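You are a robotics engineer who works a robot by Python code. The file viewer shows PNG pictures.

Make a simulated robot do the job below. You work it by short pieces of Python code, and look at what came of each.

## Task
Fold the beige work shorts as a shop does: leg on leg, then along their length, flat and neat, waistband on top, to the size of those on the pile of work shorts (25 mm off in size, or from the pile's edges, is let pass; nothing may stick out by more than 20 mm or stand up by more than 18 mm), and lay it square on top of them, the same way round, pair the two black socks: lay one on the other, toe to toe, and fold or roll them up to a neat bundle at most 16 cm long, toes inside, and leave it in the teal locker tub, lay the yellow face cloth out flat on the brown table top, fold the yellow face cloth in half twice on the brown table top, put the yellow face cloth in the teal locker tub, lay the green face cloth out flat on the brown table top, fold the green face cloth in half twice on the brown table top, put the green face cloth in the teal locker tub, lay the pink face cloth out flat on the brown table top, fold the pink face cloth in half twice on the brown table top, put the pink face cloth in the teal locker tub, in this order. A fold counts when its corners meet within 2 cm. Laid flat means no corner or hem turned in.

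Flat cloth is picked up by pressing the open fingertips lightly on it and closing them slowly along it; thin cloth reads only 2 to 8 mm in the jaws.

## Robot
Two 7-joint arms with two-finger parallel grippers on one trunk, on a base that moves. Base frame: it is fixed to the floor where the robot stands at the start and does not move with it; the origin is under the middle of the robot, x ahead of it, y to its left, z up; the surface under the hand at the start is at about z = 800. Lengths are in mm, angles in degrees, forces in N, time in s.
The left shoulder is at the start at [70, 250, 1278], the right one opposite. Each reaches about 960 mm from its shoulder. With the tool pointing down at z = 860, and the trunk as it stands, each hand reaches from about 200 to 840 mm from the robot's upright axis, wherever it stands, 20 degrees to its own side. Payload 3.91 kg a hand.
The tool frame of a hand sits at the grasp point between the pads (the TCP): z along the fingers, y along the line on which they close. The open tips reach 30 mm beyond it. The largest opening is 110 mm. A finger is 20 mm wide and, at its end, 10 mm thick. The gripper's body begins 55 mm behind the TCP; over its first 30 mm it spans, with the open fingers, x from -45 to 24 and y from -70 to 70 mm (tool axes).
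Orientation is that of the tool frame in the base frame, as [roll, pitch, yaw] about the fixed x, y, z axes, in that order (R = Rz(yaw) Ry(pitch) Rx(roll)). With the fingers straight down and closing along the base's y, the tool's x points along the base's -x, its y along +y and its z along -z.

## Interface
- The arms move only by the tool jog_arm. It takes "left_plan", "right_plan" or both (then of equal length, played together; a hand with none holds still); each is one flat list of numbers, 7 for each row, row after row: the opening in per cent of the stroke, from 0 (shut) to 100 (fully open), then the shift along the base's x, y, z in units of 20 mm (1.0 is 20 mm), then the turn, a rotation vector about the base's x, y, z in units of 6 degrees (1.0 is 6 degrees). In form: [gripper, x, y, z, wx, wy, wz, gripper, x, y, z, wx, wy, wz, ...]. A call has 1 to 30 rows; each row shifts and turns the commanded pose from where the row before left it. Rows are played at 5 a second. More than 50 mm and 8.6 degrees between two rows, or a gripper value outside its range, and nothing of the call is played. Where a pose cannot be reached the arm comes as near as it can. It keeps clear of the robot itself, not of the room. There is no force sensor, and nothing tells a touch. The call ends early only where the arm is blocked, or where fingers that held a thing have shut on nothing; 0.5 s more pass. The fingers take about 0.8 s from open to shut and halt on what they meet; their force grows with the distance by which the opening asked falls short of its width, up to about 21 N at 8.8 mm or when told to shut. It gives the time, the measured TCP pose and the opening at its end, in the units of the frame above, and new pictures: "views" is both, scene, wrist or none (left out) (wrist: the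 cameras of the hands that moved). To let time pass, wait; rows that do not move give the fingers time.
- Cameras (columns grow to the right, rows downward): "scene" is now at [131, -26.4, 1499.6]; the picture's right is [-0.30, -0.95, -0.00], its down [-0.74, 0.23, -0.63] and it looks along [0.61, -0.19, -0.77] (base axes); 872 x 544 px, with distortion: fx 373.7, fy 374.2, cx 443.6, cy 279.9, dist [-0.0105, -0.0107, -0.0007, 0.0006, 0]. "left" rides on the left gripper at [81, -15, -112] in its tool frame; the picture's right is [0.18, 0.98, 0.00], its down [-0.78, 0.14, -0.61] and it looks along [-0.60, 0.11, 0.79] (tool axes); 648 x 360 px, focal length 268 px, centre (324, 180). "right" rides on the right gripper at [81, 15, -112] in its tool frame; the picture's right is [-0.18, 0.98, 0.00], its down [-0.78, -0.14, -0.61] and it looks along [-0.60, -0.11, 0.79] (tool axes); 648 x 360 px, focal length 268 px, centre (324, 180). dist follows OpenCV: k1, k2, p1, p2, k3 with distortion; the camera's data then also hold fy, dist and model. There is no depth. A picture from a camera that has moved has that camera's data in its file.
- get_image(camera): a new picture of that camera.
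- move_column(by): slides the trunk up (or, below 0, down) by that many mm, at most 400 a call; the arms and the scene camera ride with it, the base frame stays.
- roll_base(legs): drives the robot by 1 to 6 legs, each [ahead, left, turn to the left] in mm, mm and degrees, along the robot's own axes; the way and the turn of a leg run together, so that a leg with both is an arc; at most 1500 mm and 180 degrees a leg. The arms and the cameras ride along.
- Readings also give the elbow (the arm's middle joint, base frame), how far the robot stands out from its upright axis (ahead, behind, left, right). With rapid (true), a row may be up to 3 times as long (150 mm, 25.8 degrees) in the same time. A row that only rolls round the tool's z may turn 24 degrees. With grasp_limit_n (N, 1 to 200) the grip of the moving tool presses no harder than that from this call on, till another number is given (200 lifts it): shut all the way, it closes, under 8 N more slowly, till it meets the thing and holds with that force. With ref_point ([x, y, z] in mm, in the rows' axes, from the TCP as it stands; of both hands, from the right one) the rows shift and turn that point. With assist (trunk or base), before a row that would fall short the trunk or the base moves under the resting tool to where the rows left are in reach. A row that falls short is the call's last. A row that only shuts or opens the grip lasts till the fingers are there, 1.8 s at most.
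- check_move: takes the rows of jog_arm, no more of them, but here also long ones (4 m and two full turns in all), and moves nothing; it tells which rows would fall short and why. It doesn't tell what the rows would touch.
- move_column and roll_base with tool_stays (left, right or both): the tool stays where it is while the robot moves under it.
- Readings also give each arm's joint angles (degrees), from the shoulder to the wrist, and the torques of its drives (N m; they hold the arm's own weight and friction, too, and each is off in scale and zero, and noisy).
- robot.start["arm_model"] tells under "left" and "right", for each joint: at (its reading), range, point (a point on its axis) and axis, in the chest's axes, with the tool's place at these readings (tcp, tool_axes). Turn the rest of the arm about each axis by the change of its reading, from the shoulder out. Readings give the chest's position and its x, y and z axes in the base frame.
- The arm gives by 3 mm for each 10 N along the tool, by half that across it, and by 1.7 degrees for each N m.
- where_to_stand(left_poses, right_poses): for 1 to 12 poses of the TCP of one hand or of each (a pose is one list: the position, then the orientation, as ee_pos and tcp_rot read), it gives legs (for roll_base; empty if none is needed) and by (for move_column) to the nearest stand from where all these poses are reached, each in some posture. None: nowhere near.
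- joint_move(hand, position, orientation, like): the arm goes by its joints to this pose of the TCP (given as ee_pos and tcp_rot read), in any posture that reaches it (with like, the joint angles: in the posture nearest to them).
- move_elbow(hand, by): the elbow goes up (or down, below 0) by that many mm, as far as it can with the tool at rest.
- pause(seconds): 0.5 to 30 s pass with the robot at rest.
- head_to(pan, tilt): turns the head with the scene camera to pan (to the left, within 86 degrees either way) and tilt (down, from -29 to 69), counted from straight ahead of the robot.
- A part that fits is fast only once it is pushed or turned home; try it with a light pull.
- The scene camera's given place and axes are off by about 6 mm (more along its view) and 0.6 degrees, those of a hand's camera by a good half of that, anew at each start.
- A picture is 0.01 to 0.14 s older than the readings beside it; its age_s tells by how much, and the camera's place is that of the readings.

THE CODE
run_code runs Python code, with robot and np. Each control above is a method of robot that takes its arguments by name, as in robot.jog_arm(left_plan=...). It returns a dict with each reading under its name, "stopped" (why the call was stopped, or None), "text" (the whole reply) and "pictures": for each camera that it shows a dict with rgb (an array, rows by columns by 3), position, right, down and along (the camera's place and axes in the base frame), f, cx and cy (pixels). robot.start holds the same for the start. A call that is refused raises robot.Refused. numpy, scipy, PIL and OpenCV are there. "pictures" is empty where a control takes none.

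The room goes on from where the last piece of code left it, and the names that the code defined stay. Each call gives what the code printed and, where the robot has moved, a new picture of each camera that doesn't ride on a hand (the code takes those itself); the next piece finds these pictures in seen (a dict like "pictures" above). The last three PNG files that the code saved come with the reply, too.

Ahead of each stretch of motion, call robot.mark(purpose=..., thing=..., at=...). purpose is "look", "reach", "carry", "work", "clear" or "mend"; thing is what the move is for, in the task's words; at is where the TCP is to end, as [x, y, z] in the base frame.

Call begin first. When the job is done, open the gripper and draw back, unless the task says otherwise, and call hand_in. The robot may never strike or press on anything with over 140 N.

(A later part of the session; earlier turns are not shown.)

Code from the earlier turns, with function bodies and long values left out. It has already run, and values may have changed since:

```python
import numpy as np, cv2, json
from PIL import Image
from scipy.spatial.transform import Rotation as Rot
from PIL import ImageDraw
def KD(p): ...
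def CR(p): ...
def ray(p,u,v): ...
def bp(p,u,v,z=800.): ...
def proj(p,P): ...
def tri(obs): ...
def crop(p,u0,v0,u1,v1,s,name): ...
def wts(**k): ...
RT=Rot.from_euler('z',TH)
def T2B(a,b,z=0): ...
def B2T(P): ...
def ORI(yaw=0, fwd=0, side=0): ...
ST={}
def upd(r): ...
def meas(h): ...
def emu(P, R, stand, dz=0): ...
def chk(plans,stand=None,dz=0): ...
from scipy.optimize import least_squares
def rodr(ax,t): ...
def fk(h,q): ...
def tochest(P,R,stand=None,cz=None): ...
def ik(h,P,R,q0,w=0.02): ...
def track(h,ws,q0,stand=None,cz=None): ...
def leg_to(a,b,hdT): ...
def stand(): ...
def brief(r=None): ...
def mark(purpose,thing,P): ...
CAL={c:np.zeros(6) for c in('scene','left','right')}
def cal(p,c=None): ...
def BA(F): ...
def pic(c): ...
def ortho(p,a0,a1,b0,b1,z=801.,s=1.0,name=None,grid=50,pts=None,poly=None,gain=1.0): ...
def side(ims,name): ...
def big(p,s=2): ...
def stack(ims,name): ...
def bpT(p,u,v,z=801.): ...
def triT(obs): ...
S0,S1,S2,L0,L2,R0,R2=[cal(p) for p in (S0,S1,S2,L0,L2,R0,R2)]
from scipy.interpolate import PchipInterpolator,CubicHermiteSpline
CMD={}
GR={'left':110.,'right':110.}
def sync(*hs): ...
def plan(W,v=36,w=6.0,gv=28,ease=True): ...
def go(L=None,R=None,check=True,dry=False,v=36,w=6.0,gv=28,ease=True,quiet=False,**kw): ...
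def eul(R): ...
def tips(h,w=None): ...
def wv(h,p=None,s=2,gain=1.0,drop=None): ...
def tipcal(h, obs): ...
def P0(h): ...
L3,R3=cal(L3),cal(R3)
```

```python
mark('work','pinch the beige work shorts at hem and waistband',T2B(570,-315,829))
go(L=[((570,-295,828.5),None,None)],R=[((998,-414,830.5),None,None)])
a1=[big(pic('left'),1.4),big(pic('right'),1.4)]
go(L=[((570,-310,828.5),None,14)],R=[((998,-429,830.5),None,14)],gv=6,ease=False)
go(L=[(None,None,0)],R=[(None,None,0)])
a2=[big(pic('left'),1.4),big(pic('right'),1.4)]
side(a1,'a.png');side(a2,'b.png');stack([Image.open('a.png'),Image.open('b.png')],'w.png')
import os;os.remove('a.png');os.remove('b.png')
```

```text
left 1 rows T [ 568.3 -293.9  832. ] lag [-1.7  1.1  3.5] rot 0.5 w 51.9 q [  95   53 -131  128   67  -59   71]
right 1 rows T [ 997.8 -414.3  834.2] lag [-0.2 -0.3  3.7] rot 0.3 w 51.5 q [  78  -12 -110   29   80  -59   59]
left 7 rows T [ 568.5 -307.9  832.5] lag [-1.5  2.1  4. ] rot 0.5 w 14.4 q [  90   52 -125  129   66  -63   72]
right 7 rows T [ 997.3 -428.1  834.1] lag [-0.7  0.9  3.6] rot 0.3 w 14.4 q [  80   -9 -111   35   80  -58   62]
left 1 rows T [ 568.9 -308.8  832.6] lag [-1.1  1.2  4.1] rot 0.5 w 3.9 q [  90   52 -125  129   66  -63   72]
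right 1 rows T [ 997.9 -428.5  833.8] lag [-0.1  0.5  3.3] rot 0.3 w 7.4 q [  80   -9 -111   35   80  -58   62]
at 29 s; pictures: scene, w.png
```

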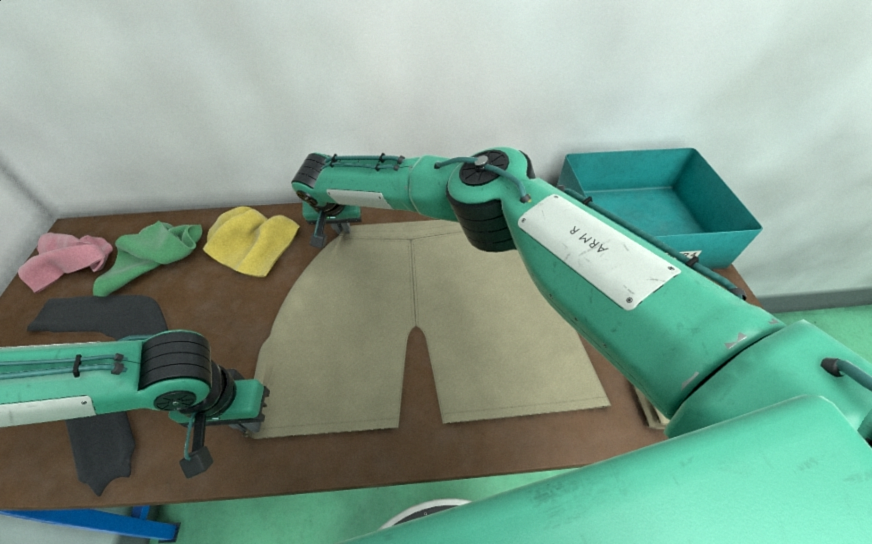

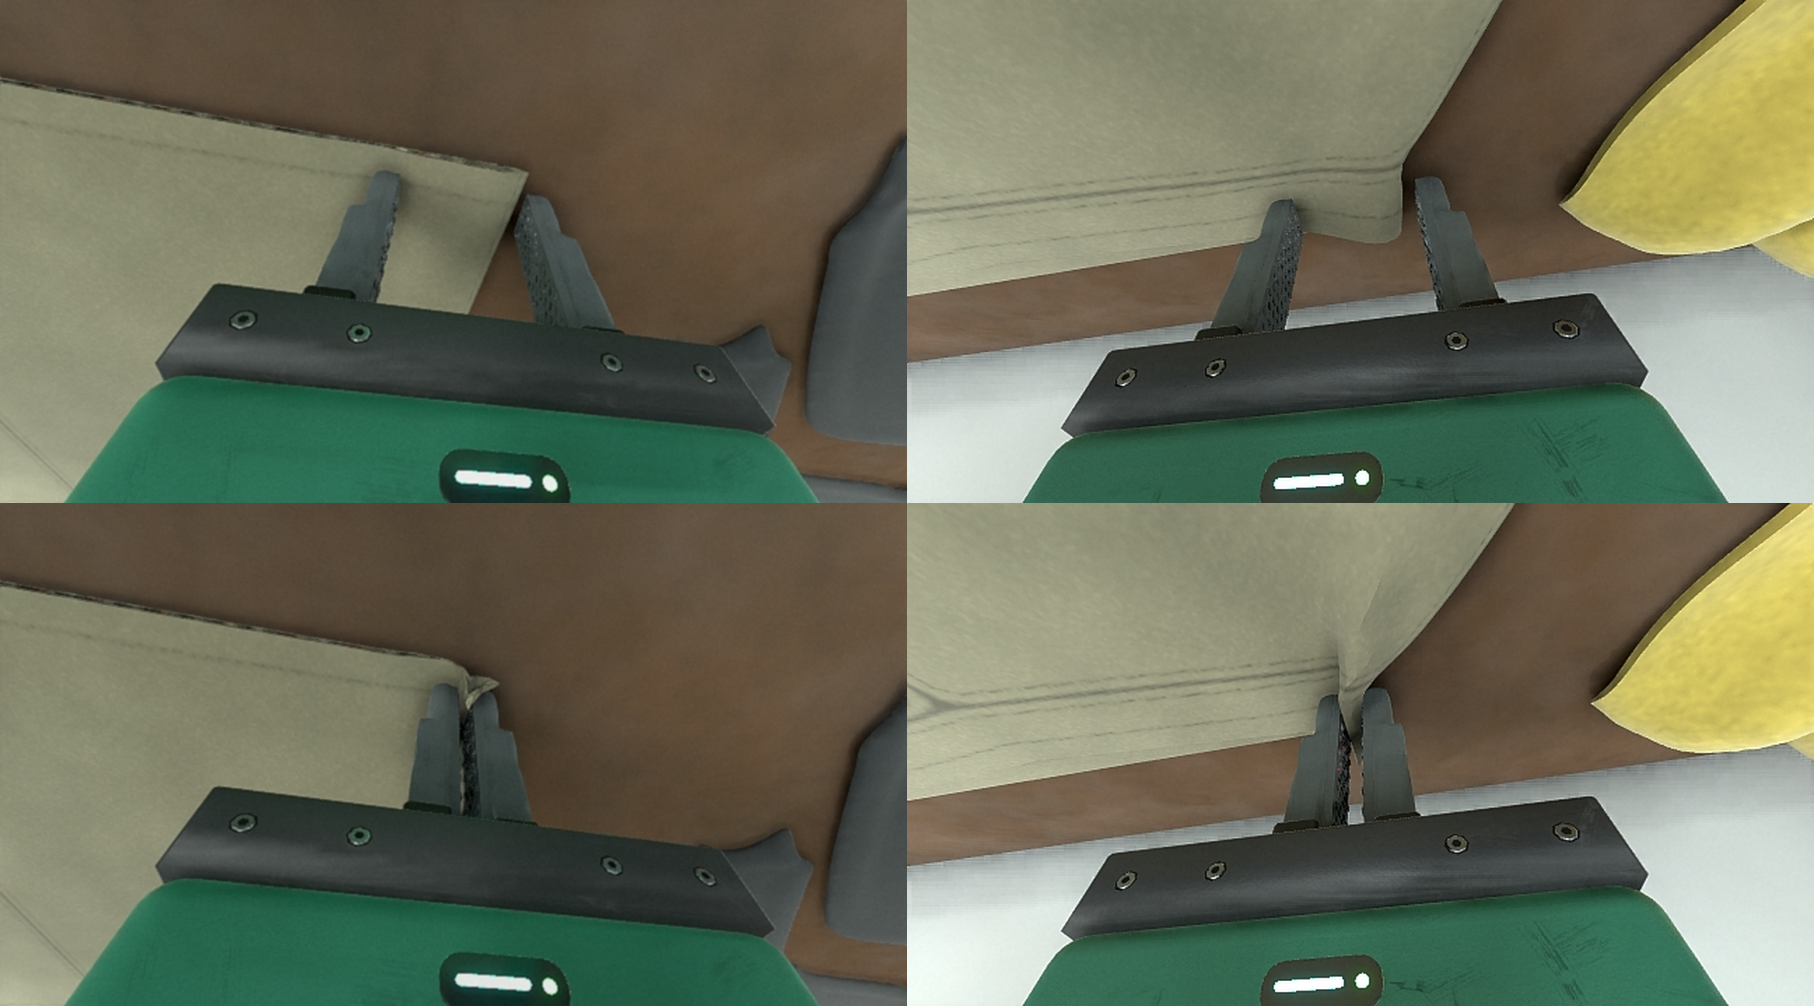

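```python
def tip(P,R,g=None):
    return (tuple(np.array(P,float)-RT.inv().apply(R.apply([0,0,30]))),R,g)
def tipT(h):
    p,R=meas(h);return B2T(p+R.apply([0,0,30])).round(1)
def both(name='w.png',s=1.4): side([big(pic('left'),s),big(pic('right'),s)],name)
print(tipT('left'),tipT('right'))
mark('work','fold the beige work shorts leg on leg',T2B(569,-450,1020))
go(L=[tip((569,-335,875),ORI(0,0,0)),tip((569,-450,990),ORI(0,0,0))],R=[tip((1006,-436,830),ORI(0,22)),tip((1005,-452,860),ORI(0,22))],v=24)
both()
```

```text
[ 569.  -309.   802.6] [1009.1 -428.5  806. ]
left 11 rows T [ 568.3 -448.5 1021. ] lag [-0.7  1.5  1. ] rot 0.4 w 3.9 q [ 106   34 -106  135   95  -76   89]
right 11 rows T [ 994.7 -452.4  888.4] lag [ 1.  -0.4  0.6] rot 0.3 w 6.6 q [  86   -2 -111   49   80  -62   67]
at 32 s; pictures: scene, w.png
```

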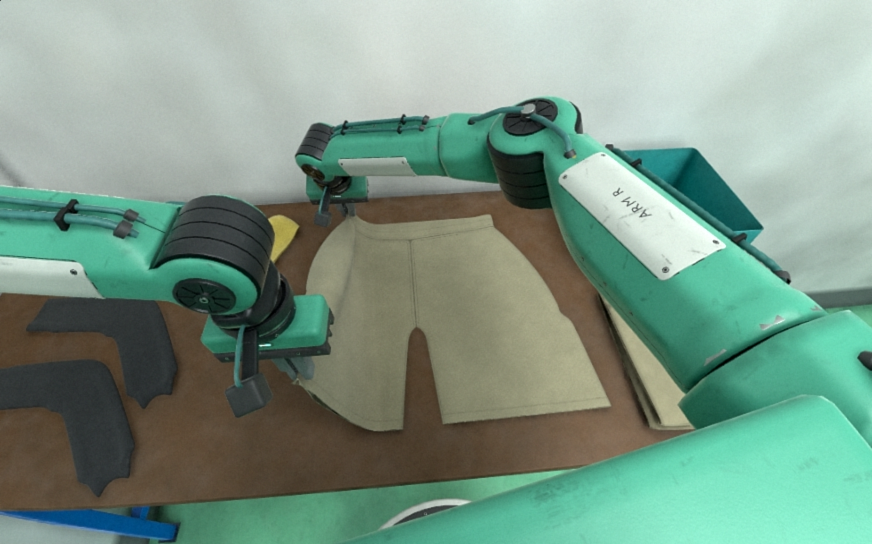

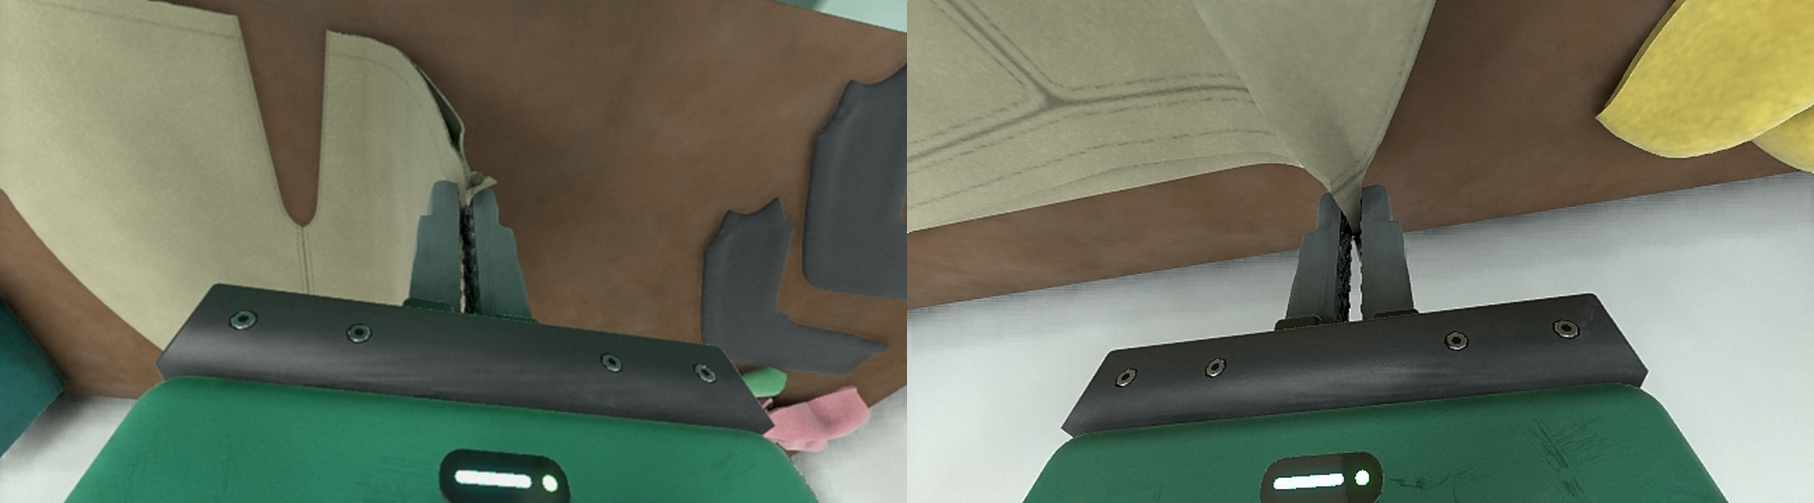

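```python
mark('work','fold the beige work shorts leg on leg',T2B(569,-700,1020))
s=stand()
r=upd(robot.roll_base(legs=[leg_to(s[0],s[1]-250,s[2])]));brief(r);sync()
both()
```

```text
left T [ 569.8 -703.2 1021.5] dir [-0. -0. -1.] w 3.9 q [ 106.   34. -106.  135.   95.  -76.   89.]
right T [ 996.4 -707.8  888.3] dir [ 0.37 -0.   -0.93] w 6.6 q [  86.   -2. -111.   49.   80.  -62.   67.]
t 34.5 stand [ 221.2 -861.     9.7] chest z 1208.8
at 35 s; pictures: scene, w.png
```

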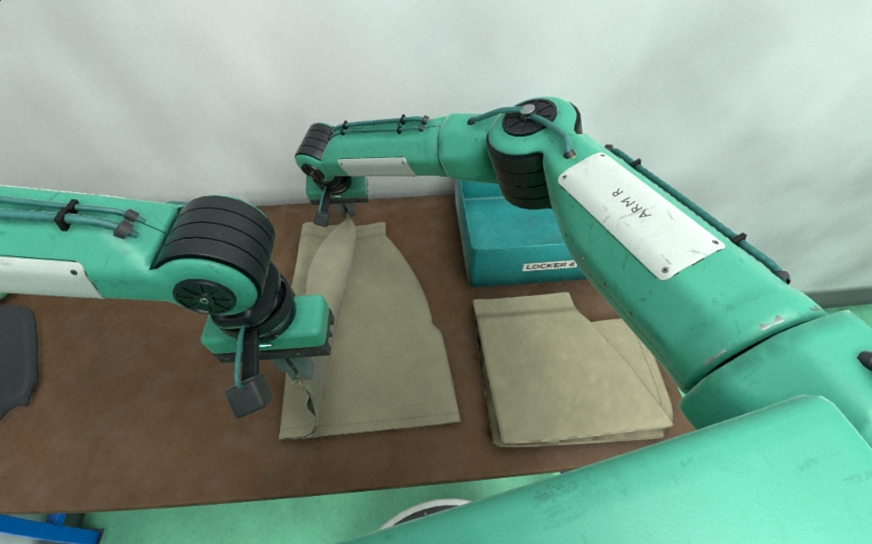

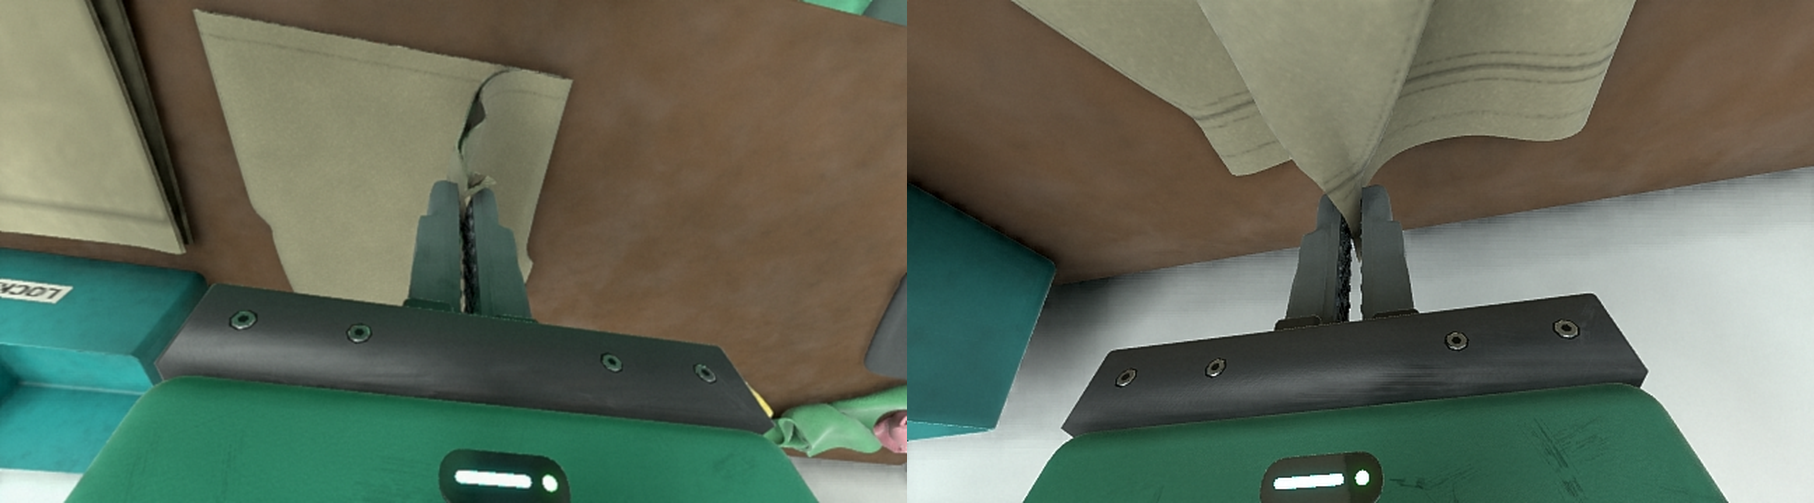

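```python
S4=pic('scene')
ortho(S4,440,1140,-1330,-480,z=803,s=1.6,name='o1.png')
crop(S4,250,180,480,460,5,'c.png')
ortho(S4,450,830,-1330,-900,z=824,s=3,name='o2.png',grid=25)
go(L=[tip((569,-800,900),ORI(0,-5,18)),tip((569,-858,815),ORI(0,-10,35))],R=[tip((1006,-722,845),ORI(0,18,18)),tip((1006,-735,818),ORI(0,15,35))],v=24,dry=True)
```

```text
11 rows; CHECK: every row is in reach
at 35 s; pictures: scene, o1.png, c.png, o2.png
```

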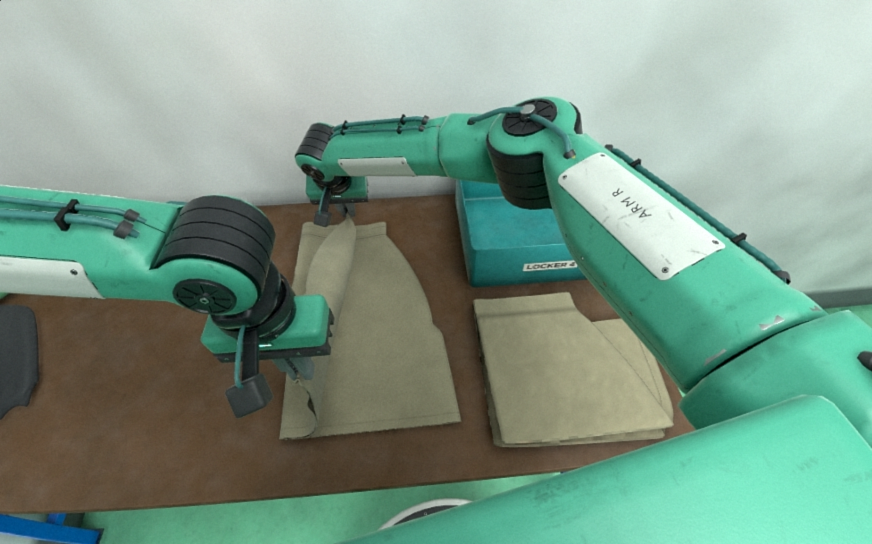

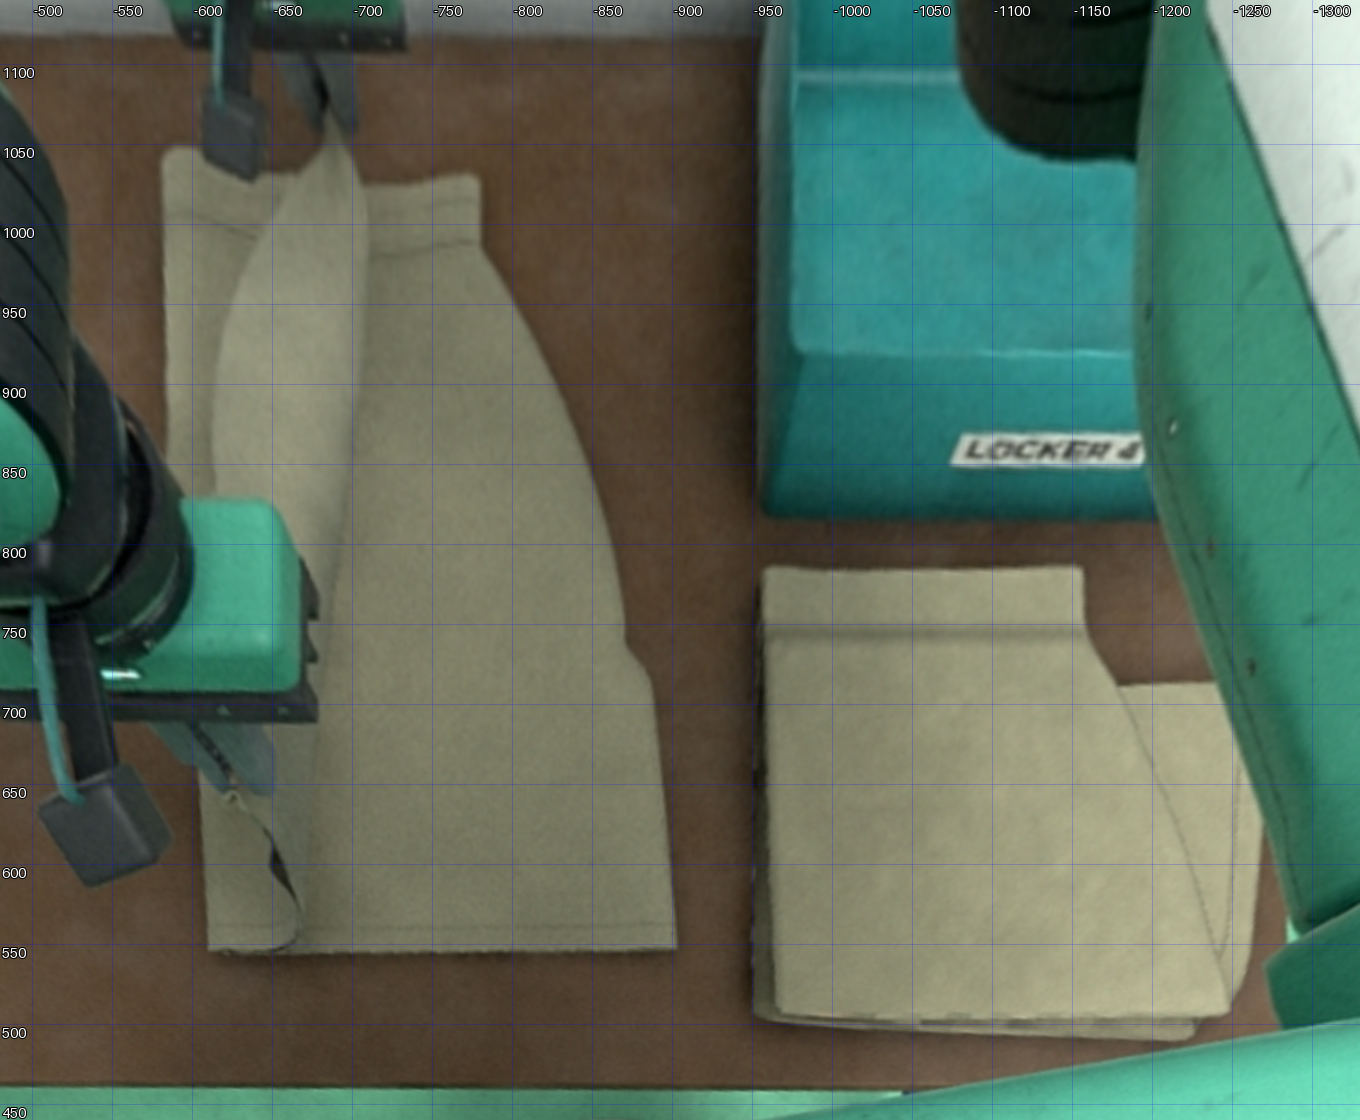

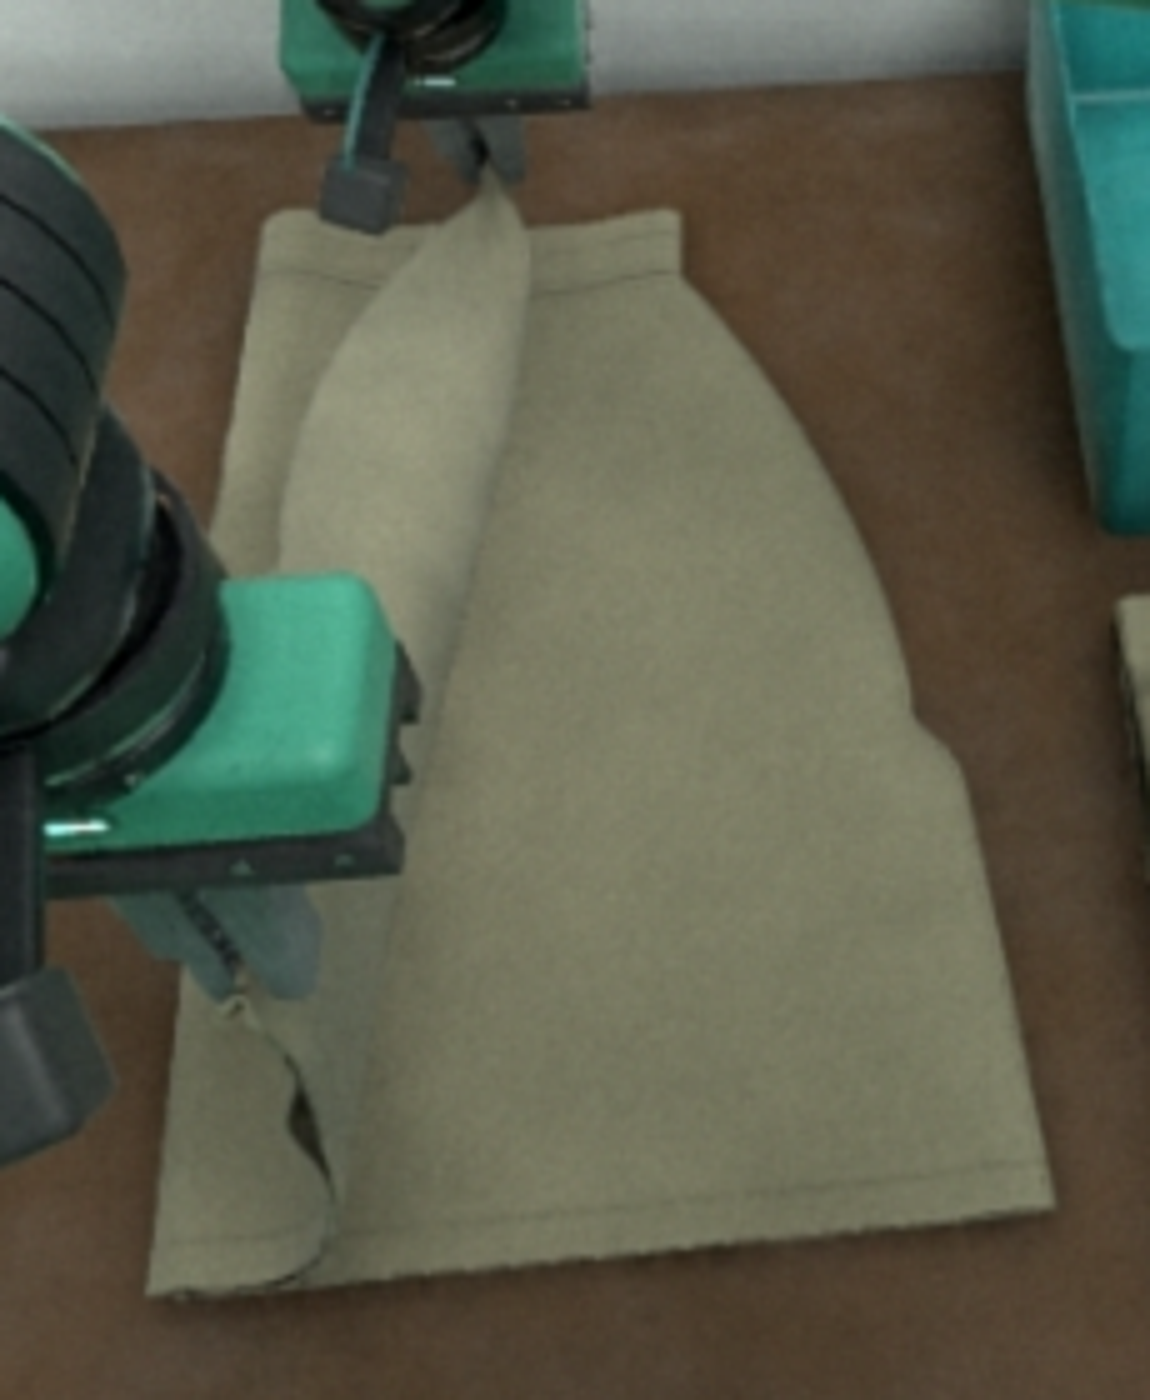

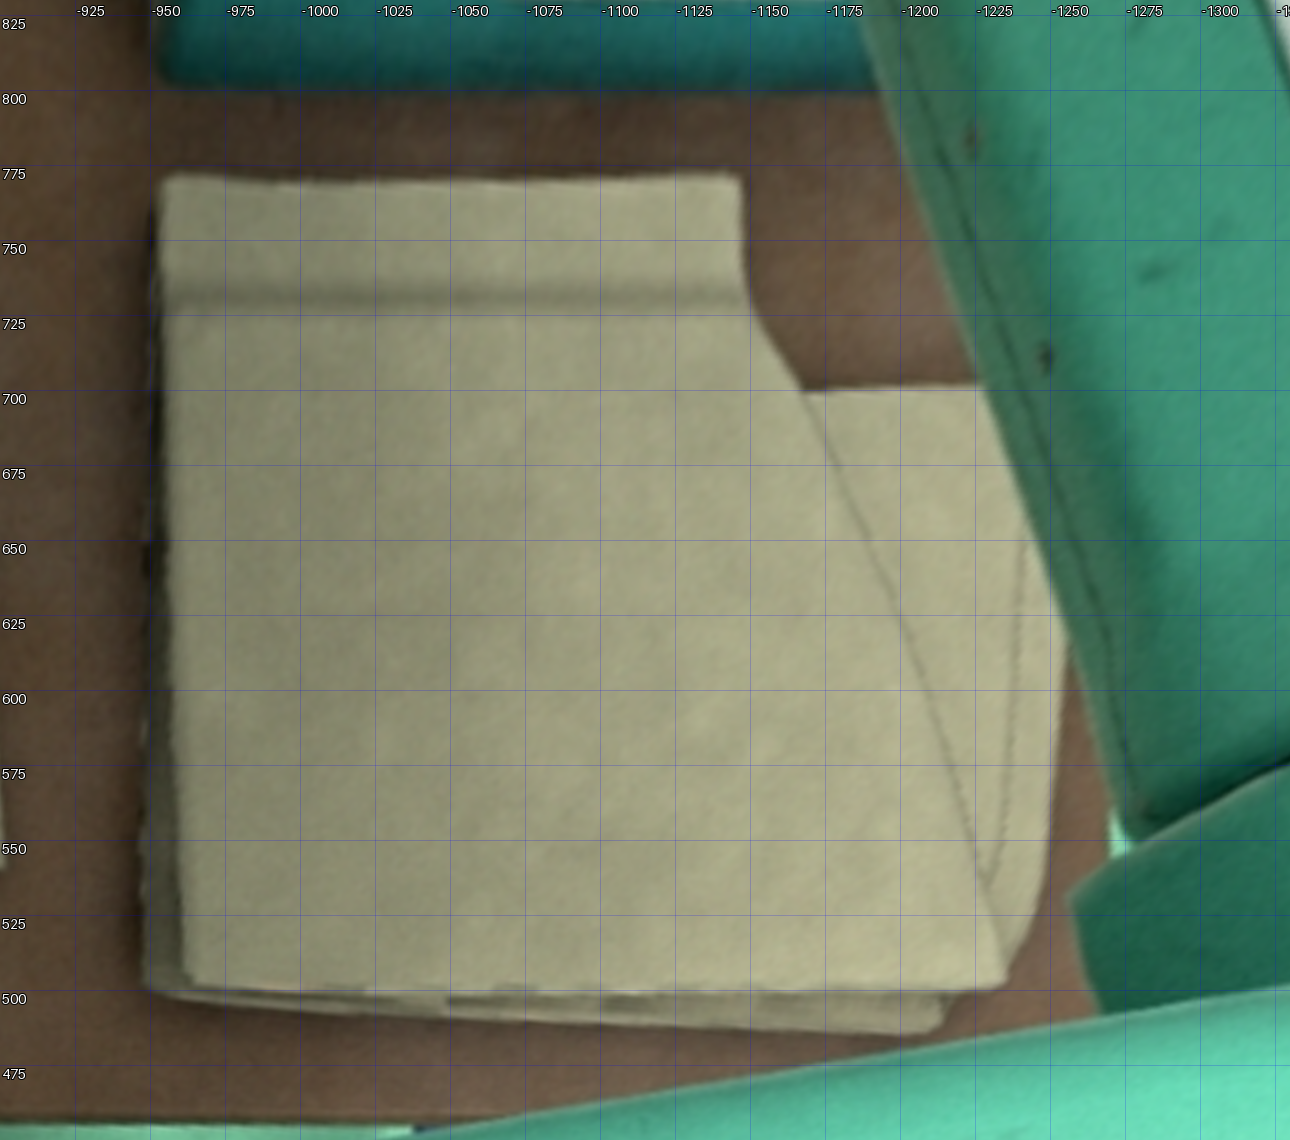

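```python
mark('work','fold the beige work shorts leg on leg',T2B(567,-875,840))
go(L=[tip((565,-795,905),ORI(0,-5,20)),tip((565,-858,818),ORI(0,-10,38))],R=[tip((1008,-724,848),ORI(0,18,20)),tip((1008,-739,823),ORI(0,15,38))],v=24)
both()
S4=pic('scene');crop(S4,250,180,530,460,4,'c.png')
```

```text
left 11 rows T [ 570.5 -876.7  840.9] lag [ 0.3 -0.5 -0.4] rot 0.1 w 3.5 q [  84  -17 -120   91  100  -98  101]
right 11 rows T [1000.2 -757.8  846.2] lag [-0.  -1.   0.4] rot 0.1 w 6.2 q [ 72  18 -93  59  96 -36  48]
at 38 s; pictures: scene, w.png, c.png
```

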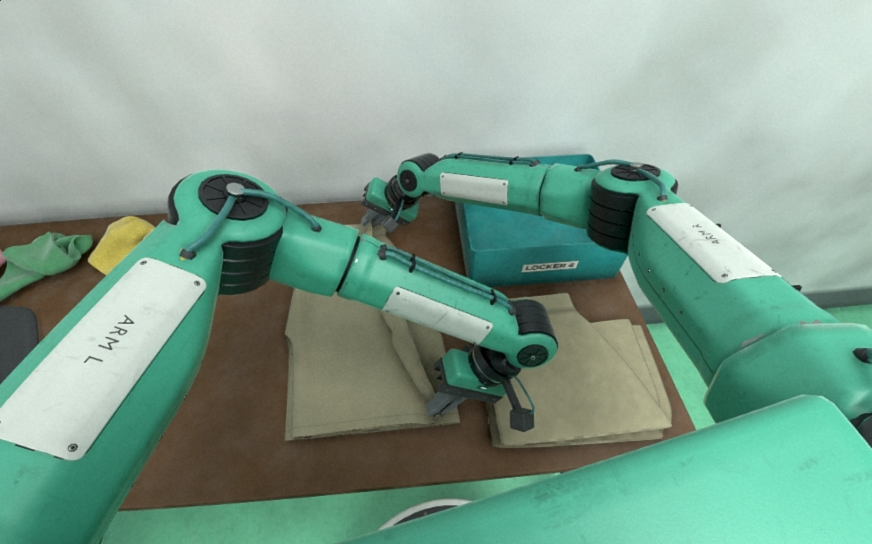

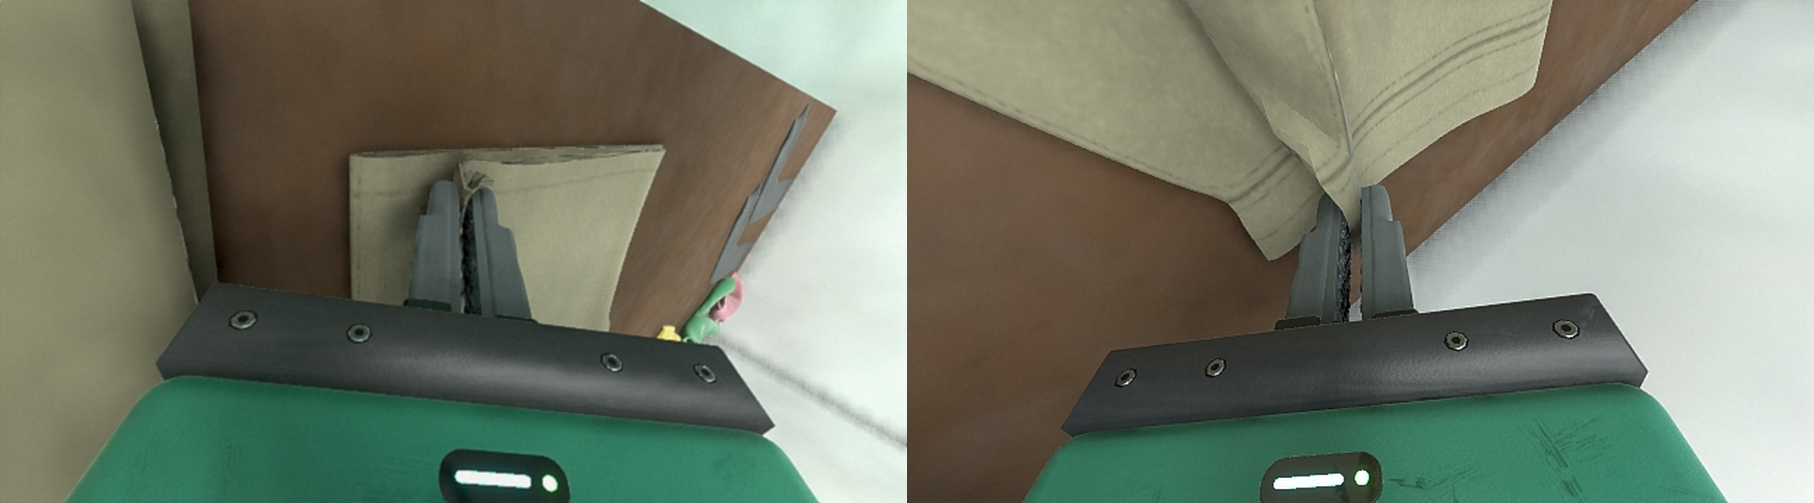

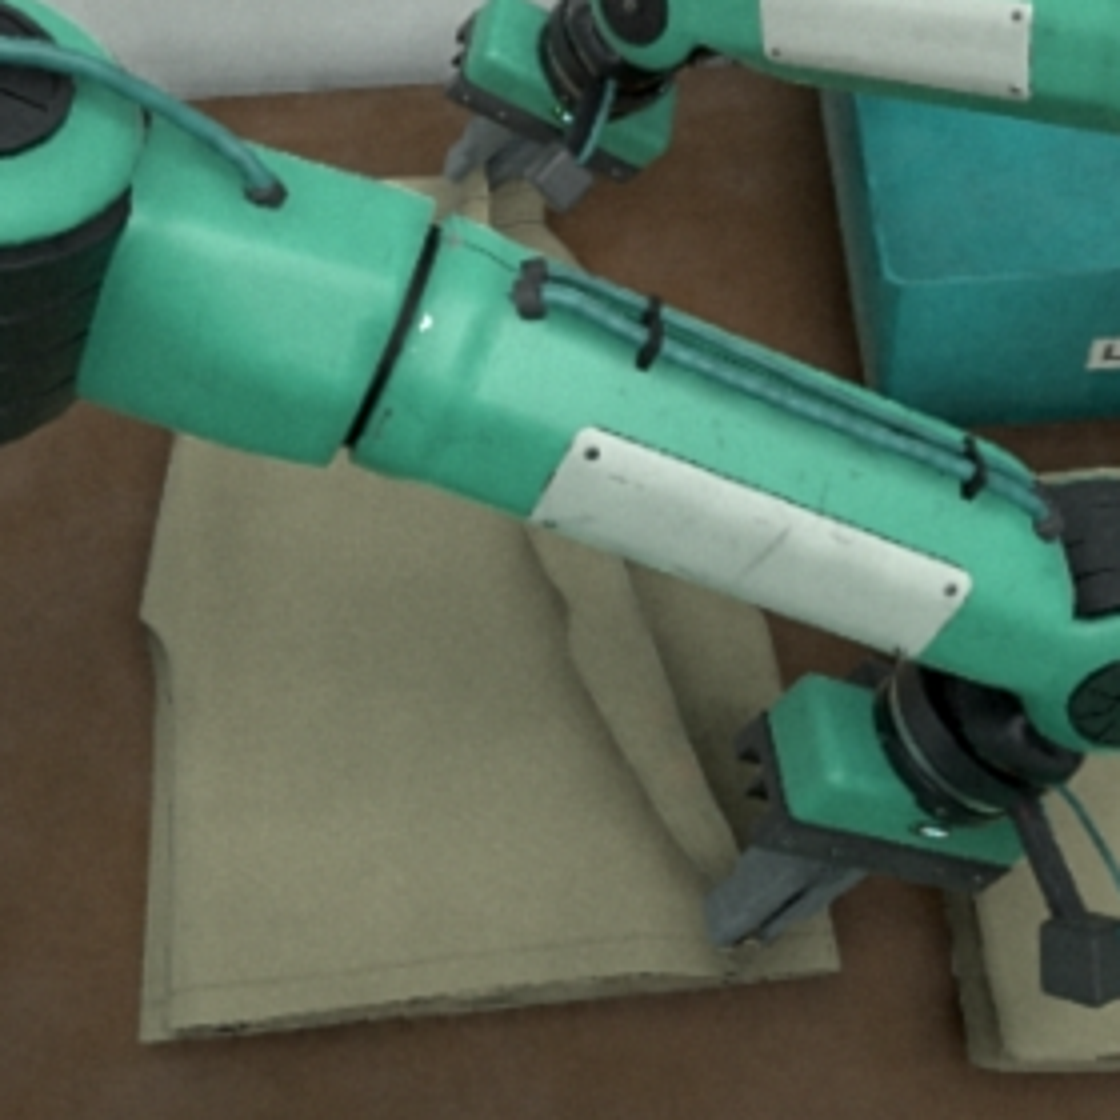

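```python
mark('clear','beige work shorts',T2B(565,-915,880))
go(L=[tip((565,-862,826),ORI(0,-10,38),28),tip((565,-890,836),ORI(0,-10,38),34),tip((570,-900,880),ORI(0,-8,30),40)],
   R=[tip((1008,-743,831),ORI(0,15,38),30),tip((1008,-771,842),ORI(0,15,38),36),tip((1000,-780,890),ORI(0,12,25),40)],v=16,gv=12)
mark('reach','beige work shorts, ends of the cross fold',T2B(750,-590,930))
go(L=[((640,-720,950),ORI(-40,0,10),55),((750,-590,930),ORI(-90,0,0),64)],R=[((900,-860,990),ORI(40,5,10),55),((750,-900,980),ORI(90,0,0),64)],w=7)
both()
S5=pic('scene');ortho(S5,480,1100,-1000,-500,z=805,s=2,name='o1.png')
```

```text
left 8 rows T [ 573.8 -912.8  905. ] lag [-0.4  2.  -0.7] rot 0.3 w 40.2 q [  90  -16 -111   95  102  -97  102]
right 8 rows T [ 993.3 -791.3  916.4] lag [-0.5  1.1 -0.2] rot 0.2 w 38.6 q [ 83  21 -98  66  93 -51  56]
left 15 rows T [ 749.8 -589.3  929.2] lag [-0.2  0.7 -0.8] rot 0.1 w 64.0 q [  96   39 -111  104   90  -72  -35]
right 15 rows T [ 749.5 -898.9  980.6] lag [-0.5  1.1  0.6] rot 0.3 w 63.6 q [  98   37 -105  113   92  -78   -5]
at 45 s; pictures: scene, w.png, o1.png
```

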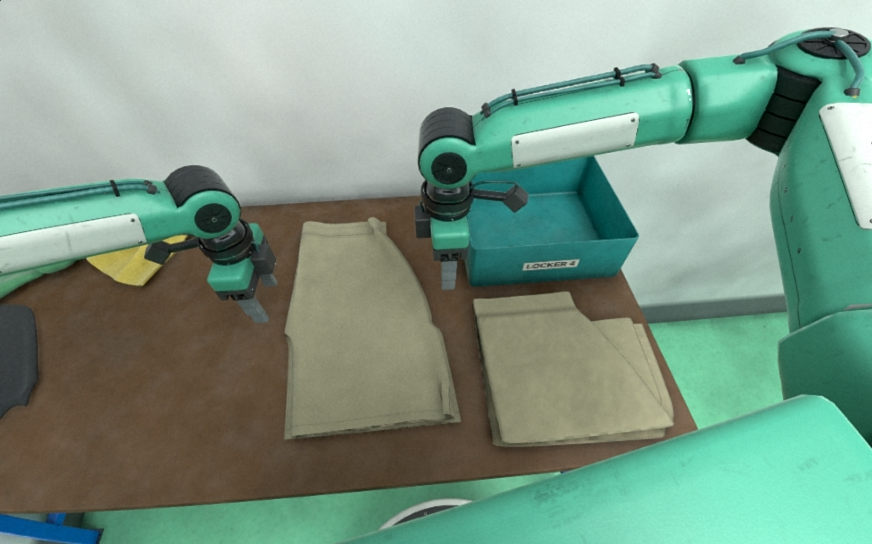

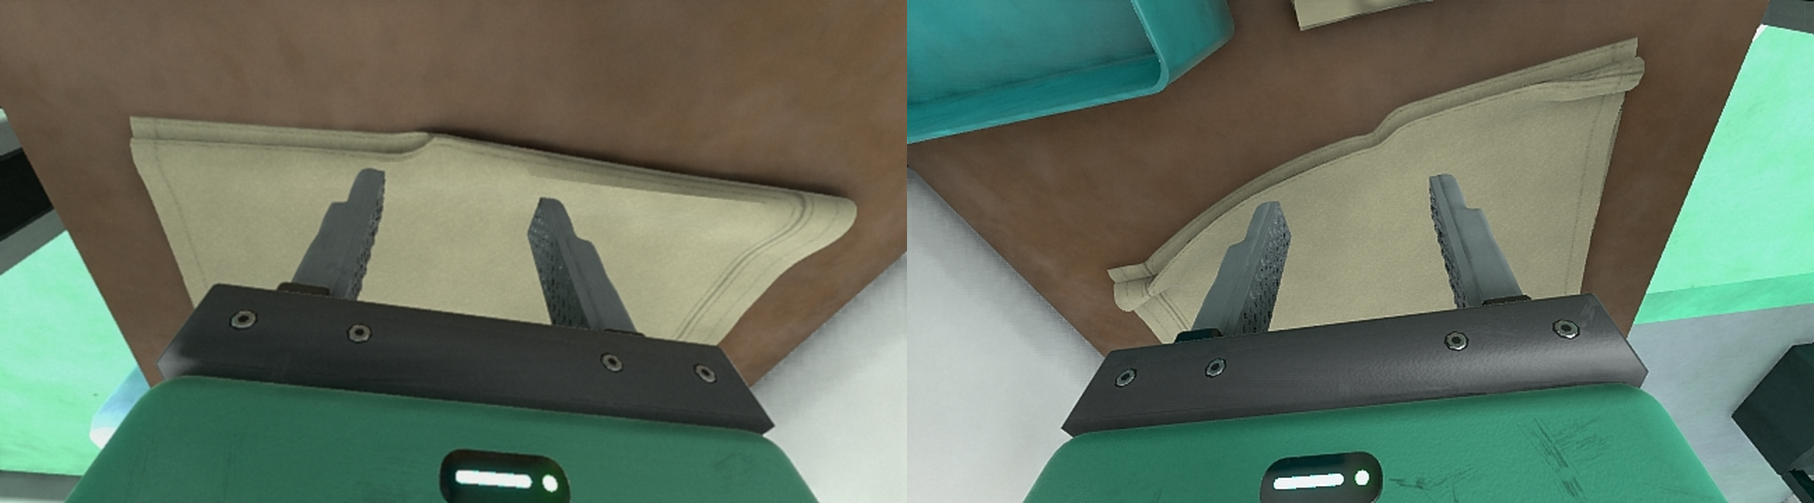

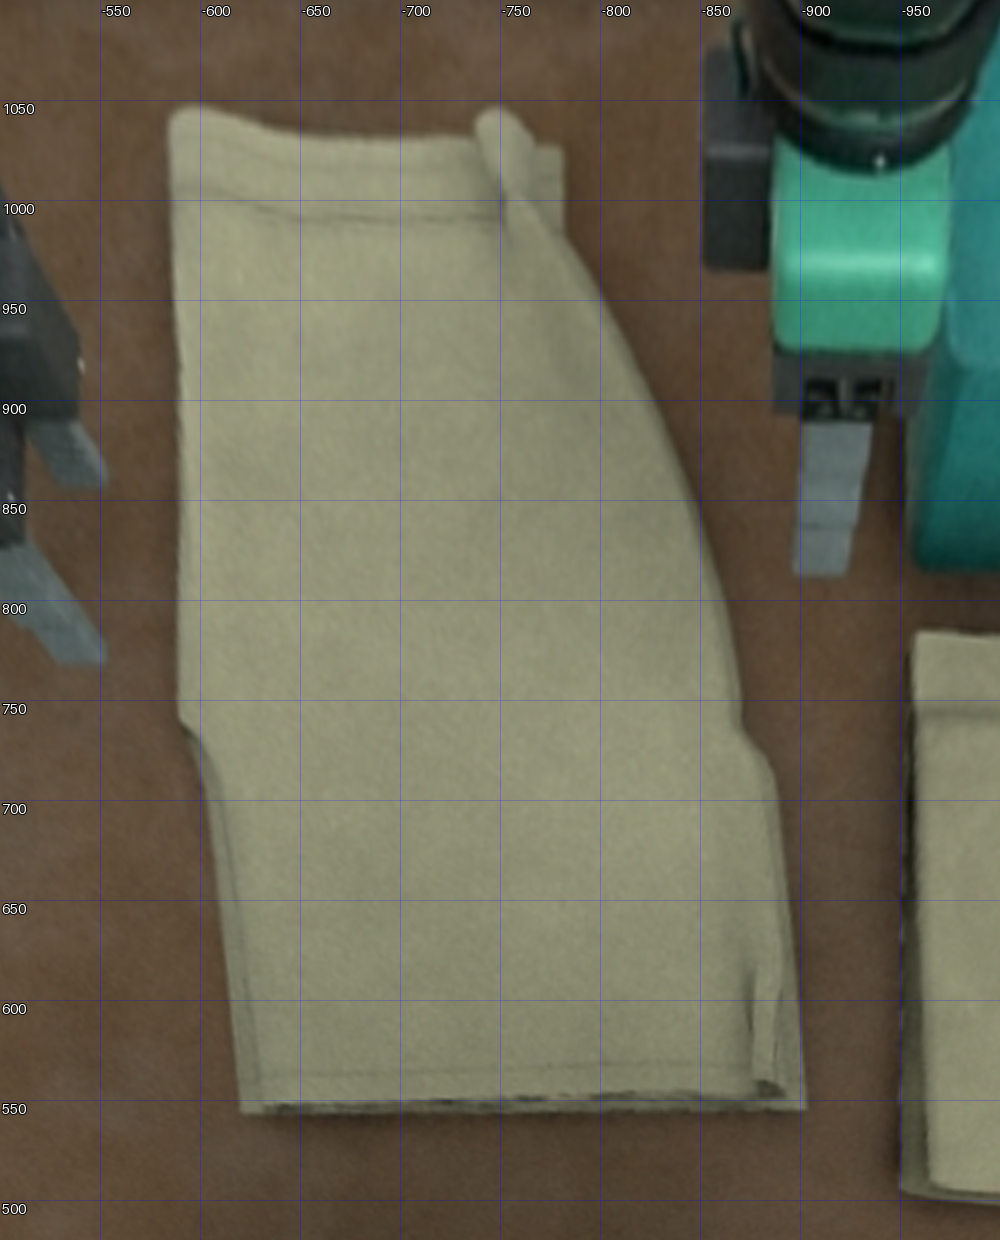

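```python
R5=pic('right');L5=pic('left')
def cr(p,u0,v0,u1,v1,s): return Image.fromarray(p['rgb'][v0:v1,u0:u1]).resize((int((u1-u0)*s),int((v1-v0)*s)),Image.BICUBIC)
side([cr(R5,120,160,220,260,8),cr(R5,440,10,540,110,8)],'a.png')
side([cr(S5,290,200,410,270,8),cr(S5,400,360,480,440,8)],'b.png')
side([ortho(R5,500,1100,-960,-700,z=806,s=2),ortho(L5,500,1100,-760,-520,z=806,s=2)],'o1.png')
```

```text
at 45 s; pictures: a.png, b.png, o1.png
```

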